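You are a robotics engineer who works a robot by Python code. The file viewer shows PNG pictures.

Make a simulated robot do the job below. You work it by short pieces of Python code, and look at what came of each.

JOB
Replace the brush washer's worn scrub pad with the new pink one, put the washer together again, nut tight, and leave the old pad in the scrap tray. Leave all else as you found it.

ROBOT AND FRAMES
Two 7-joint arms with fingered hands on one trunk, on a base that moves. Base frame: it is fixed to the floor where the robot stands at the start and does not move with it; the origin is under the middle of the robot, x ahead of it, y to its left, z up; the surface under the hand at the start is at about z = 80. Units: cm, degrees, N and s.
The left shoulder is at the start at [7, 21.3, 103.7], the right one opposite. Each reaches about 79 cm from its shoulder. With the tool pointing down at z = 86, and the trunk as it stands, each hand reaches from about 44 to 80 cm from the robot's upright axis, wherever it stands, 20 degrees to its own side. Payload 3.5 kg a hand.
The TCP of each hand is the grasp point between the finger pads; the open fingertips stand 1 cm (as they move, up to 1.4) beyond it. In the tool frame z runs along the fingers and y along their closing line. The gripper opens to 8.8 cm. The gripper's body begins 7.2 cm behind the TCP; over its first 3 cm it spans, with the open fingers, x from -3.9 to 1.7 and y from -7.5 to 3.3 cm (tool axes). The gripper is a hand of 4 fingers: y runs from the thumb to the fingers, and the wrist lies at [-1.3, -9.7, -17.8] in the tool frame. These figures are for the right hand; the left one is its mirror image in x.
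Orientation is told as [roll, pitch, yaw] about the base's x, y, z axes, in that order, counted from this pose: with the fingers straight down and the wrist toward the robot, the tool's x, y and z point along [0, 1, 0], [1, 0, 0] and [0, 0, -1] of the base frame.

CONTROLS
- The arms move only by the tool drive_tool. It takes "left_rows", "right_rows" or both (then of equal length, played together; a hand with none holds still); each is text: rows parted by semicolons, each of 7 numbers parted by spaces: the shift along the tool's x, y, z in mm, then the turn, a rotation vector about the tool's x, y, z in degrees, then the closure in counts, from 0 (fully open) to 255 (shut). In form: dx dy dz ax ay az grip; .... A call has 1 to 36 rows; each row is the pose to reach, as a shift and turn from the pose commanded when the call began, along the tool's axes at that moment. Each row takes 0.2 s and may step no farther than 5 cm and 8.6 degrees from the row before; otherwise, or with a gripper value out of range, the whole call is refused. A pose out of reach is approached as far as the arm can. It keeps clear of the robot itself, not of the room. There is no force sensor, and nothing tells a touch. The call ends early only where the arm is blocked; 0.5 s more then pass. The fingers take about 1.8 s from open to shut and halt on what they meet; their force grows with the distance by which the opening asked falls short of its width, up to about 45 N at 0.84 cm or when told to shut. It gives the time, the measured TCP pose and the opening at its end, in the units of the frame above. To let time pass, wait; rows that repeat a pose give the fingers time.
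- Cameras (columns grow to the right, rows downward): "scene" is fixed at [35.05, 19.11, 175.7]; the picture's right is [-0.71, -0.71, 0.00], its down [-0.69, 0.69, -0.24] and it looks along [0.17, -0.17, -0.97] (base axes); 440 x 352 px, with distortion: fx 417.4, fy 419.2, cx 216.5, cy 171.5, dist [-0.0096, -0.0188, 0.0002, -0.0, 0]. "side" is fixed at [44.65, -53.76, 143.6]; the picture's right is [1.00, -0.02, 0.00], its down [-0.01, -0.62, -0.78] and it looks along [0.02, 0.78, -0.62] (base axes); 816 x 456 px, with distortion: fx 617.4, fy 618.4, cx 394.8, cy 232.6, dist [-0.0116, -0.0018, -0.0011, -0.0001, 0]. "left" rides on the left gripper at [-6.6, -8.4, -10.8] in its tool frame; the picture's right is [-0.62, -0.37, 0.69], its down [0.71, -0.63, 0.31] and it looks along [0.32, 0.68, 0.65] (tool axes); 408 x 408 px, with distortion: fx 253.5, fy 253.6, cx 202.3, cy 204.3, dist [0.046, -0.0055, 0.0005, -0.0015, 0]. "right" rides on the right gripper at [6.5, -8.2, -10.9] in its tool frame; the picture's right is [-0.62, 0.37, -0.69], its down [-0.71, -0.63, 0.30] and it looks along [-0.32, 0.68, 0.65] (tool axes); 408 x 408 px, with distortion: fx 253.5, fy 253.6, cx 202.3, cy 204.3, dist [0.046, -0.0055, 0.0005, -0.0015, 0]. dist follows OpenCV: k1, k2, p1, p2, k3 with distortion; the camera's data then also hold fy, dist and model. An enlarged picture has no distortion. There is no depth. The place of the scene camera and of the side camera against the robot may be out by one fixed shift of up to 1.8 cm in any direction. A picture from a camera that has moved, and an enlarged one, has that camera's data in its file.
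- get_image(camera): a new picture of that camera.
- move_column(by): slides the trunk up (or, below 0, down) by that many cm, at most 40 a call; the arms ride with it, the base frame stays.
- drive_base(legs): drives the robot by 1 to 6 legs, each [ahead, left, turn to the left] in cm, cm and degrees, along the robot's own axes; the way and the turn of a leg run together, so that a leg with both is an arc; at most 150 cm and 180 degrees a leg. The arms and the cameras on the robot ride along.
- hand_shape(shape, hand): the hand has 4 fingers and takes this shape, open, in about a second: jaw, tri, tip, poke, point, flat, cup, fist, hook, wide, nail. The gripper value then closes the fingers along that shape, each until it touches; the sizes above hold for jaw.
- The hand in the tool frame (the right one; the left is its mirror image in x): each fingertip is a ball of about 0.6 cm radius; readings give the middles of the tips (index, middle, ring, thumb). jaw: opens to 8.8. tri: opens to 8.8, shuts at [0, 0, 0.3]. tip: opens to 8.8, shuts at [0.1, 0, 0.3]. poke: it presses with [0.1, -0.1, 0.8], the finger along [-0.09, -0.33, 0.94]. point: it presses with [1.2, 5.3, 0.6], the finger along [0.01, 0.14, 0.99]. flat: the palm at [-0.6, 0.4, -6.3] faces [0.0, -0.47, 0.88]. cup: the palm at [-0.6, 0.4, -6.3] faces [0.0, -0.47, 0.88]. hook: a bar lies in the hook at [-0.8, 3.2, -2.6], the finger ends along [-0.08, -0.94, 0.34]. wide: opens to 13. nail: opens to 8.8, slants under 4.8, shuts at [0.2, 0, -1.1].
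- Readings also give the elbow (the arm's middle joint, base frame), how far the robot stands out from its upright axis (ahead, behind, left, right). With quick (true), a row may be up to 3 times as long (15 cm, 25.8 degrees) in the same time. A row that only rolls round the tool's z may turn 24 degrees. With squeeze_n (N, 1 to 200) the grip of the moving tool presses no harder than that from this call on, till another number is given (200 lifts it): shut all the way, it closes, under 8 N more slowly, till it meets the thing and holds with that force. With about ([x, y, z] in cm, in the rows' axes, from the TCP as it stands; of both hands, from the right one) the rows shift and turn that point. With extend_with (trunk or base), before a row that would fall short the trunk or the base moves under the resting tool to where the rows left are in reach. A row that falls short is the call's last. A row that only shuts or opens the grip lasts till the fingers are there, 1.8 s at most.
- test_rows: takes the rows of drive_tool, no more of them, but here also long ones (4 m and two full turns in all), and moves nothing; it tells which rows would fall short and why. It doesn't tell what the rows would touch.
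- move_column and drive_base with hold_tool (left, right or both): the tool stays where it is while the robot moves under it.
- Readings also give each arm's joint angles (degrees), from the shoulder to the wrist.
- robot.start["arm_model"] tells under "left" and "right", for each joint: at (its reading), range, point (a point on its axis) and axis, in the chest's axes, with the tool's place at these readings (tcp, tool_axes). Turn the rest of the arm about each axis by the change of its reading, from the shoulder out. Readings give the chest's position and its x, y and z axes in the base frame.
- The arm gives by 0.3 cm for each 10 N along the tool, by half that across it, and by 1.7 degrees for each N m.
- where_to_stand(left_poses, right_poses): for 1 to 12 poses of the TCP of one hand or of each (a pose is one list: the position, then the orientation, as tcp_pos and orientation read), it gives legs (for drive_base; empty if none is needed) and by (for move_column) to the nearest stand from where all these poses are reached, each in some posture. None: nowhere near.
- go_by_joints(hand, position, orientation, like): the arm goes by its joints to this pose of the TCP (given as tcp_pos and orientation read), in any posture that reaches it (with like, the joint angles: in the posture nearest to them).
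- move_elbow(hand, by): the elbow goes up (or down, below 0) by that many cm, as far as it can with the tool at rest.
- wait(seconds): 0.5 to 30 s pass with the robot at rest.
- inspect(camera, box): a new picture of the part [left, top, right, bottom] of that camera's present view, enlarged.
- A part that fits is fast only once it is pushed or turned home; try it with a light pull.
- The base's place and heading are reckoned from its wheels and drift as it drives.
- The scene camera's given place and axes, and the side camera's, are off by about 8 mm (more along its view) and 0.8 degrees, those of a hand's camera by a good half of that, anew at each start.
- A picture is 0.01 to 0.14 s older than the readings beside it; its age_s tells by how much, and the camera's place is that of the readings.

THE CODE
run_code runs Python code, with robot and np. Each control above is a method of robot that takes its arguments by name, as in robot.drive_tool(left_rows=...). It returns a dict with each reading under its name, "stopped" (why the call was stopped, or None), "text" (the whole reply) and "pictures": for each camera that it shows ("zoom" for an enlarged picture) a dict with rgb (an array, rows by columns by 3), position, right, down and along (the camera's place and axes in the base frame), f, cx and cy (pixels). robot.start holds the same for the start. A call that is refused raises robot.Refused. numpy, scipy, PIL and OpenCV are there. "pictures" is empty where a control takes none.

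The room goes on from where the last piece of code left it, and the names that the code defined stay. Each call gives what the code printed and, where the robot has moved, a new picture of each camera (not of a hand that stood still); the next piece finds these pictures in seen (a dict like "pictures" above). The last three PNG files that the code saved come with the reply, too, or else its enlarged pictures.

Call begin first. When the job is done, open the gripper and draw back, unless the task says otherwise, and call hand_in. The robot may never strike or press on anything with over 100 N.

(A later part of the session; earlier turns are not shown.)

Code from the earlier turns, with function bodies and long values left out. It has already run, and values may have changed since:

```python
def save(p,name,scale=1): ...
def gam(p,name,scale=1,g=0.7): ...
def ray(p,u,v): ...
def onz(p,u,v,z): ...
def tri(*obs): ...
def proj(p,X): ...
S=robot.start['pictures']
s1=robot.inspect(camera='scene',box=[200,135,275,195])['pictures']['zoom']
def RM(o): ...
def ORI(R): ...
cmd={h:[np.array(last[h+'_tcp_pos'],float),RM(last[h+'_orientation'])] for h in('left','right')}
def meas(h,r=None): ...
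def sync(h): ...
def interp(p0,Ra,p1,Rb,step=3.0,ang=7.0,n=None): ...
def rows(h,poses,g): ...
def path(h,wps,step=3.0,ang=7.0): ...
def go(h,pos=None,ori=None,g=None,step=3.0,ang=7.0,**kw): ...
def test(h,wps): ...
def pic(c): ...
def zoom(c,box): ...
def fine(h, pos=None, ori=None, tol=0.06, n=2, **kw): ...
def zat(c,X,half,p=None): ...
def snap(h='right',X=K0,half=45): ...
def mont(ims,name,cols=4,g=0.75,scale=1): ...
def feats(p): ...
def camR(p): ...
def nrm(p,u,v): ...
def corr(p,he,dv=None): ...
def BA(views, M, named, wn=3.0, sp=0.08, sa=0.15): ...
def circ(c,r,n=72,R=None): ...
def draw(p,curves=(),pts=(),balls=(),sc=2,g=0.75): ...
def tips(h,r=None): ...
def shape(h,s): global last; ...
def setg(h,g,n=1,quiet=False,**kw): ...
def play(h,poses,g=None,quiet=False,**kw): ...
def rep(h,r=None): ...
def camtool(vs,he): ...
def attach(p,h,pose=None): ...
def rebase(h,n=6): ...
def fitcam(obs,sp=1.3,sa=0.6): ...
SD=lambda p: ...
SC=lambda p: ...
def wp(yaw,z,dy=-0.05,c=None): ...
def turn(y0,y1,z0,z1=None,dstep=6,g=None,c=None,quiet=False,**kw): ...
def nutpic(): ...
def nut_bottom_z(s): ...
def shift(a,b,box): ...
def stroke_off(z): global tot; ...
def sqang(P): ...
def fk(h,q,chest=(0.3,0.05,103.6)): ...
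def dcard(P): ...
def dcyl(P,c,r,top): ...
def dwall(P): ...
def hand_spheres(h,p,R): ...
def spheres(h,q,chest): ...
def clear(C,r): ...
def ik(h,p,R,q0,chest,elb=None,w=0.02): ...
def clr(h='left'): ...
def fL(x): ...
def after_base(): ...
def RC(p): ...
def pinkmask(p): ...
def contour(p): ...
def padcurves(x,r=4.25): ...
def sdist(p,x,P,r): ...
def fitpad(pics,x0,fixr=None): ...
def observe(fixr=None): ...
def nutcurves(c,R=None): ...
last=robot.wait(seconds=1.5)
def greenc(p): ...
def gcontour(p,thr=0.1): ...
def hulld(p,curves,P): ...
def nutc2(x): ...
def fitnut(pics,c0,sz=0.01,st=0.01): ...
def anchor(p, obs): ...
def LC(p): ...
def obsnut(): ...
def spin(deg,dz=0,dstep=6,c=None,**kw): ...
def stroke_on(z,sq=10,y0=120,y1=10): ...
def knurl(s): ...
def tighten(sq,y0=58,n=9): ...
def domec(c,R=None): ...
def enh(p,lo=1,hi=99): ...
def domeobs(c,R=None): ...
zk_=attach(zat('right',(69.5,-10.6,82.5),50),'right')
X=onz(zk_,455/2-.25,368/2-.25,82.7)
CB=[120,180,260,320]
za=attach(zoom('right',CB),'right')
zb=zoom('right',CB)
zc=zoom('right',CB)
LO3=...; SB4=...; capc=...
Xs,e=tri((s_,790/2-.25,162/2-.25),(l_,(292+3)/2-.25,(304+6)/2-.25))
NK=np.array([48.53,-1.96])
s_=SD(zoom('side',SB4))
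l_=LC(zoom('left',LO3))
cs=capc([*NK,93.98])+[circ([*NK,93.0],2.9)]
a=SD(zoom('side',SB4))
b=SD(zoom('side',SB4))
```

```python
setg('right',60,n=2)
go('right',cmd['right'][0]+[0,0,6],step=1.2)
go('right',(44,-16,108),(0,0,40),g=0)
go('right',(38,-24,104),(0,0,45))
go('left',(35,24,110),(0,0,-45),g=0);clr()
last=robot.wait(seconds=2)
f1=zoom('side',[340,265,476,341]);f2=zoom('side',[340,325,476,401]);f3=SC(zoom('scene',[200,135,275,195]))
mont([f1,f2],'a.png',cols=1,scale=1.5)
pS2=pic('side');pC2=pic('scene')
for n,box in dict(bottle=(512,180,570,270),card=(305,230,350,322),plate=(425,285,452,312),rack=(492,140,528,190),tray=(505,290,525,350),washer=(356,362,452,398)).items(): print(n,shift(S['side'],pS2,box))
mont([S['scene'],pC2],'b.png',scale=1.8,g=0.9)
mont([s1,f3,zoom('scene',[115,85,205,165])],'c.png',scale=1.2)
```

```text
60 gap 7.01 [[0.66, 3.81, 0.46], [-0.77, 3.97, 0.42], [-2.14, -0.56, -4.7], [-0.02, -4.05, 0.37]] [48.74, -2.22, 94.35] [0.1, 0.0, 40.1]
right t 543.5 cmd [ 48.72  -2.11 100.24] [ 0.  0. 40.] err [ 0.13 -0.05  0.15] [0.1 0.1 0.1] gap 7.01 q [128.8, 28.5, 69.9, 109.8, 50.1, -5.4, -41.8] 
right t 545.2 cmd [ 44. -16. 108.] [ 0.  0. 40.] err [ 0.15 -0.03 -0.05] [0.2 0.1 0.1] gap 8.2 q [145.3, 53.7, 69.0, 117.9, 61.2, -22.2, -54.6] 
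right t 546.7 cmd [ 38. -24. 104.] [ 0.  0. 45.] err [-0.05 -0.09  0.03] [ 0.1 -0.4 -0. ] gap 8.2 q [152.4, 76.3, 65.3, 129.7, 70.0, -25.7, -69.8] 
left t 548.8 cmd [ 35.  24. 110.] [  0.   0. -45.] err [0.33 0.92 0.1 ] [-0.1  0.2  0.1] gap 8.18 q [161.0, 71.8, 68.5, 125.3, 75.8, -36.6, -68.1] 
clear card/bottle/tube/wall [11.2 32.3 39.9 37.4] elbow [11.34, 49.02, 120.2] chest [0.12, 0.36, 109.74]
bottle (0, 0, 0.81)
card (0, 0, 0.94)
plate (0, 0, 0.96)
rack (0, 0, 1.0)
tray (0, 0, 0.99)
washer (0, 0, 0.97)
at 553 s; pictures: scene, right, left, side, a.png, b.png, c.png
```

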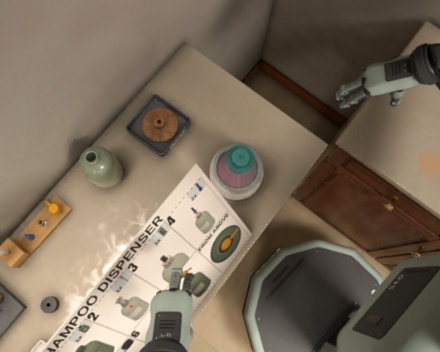

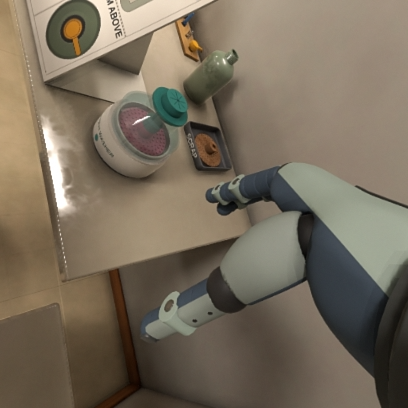

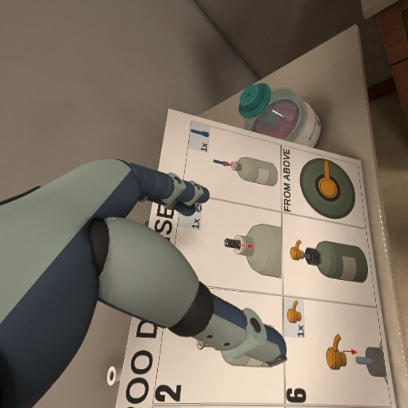

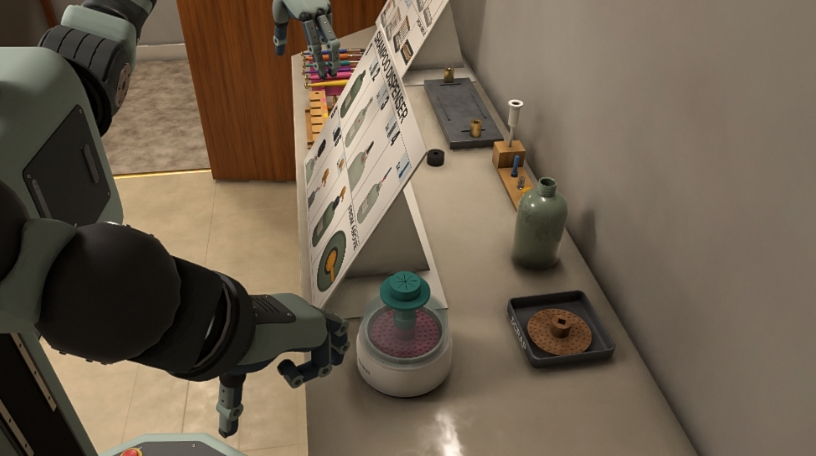

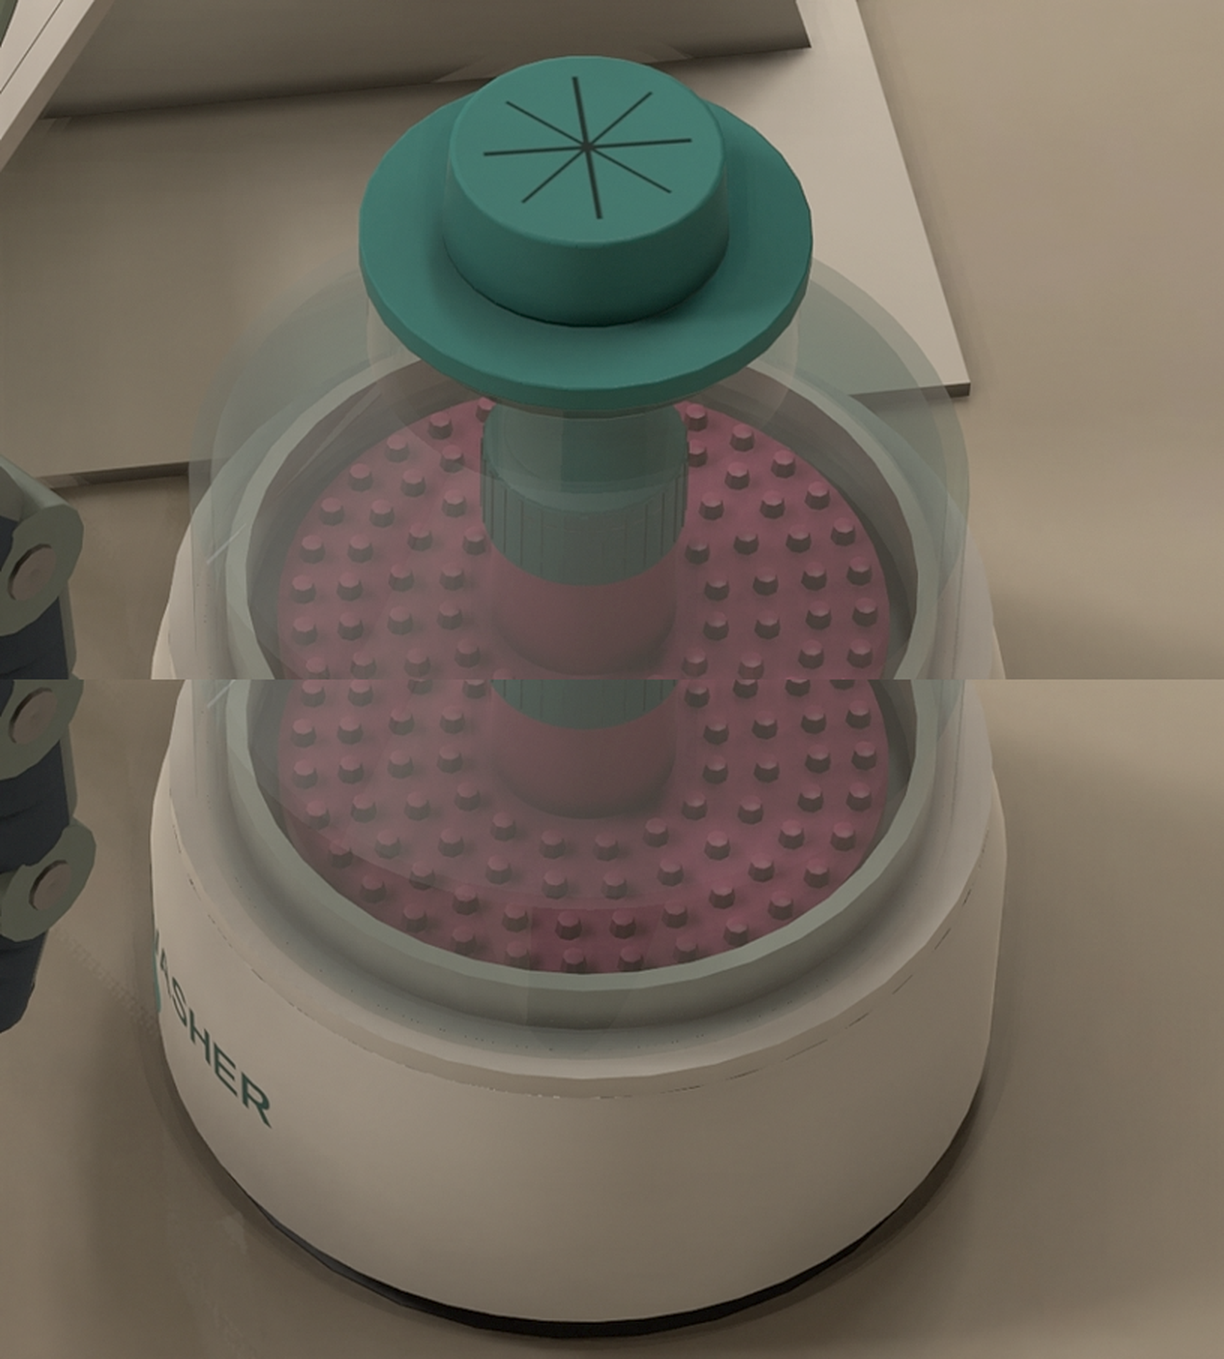

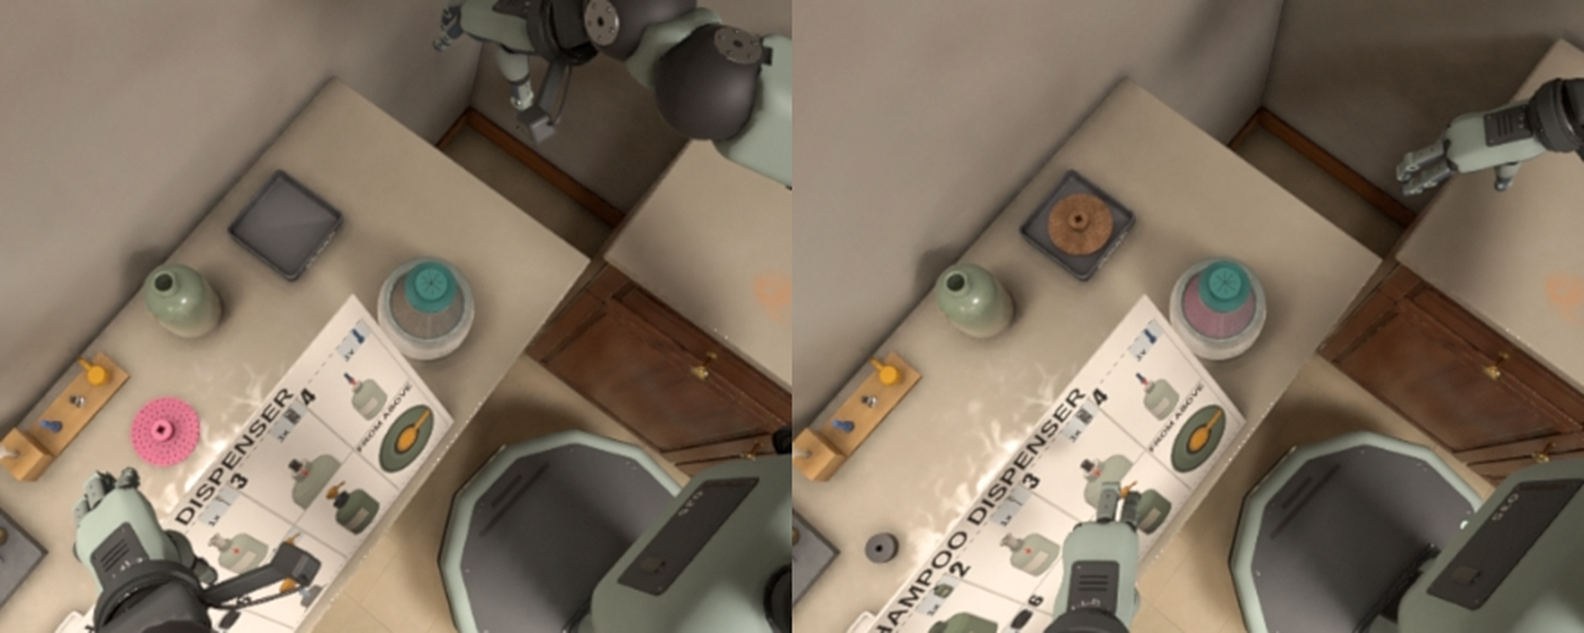

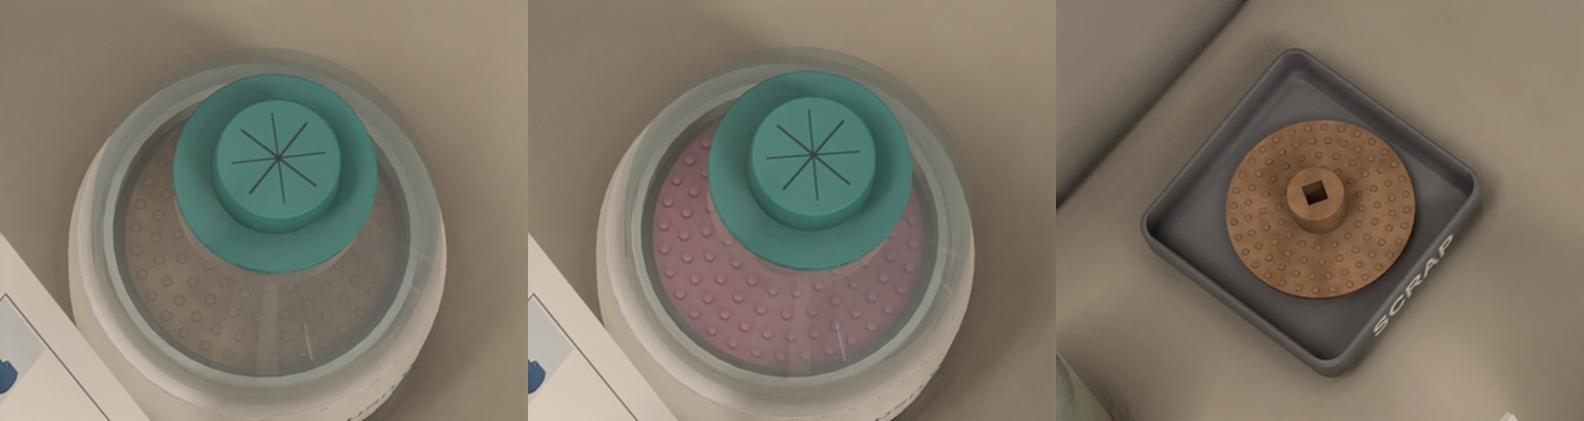

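Request:
hand_in()

```text
Handed in.
```

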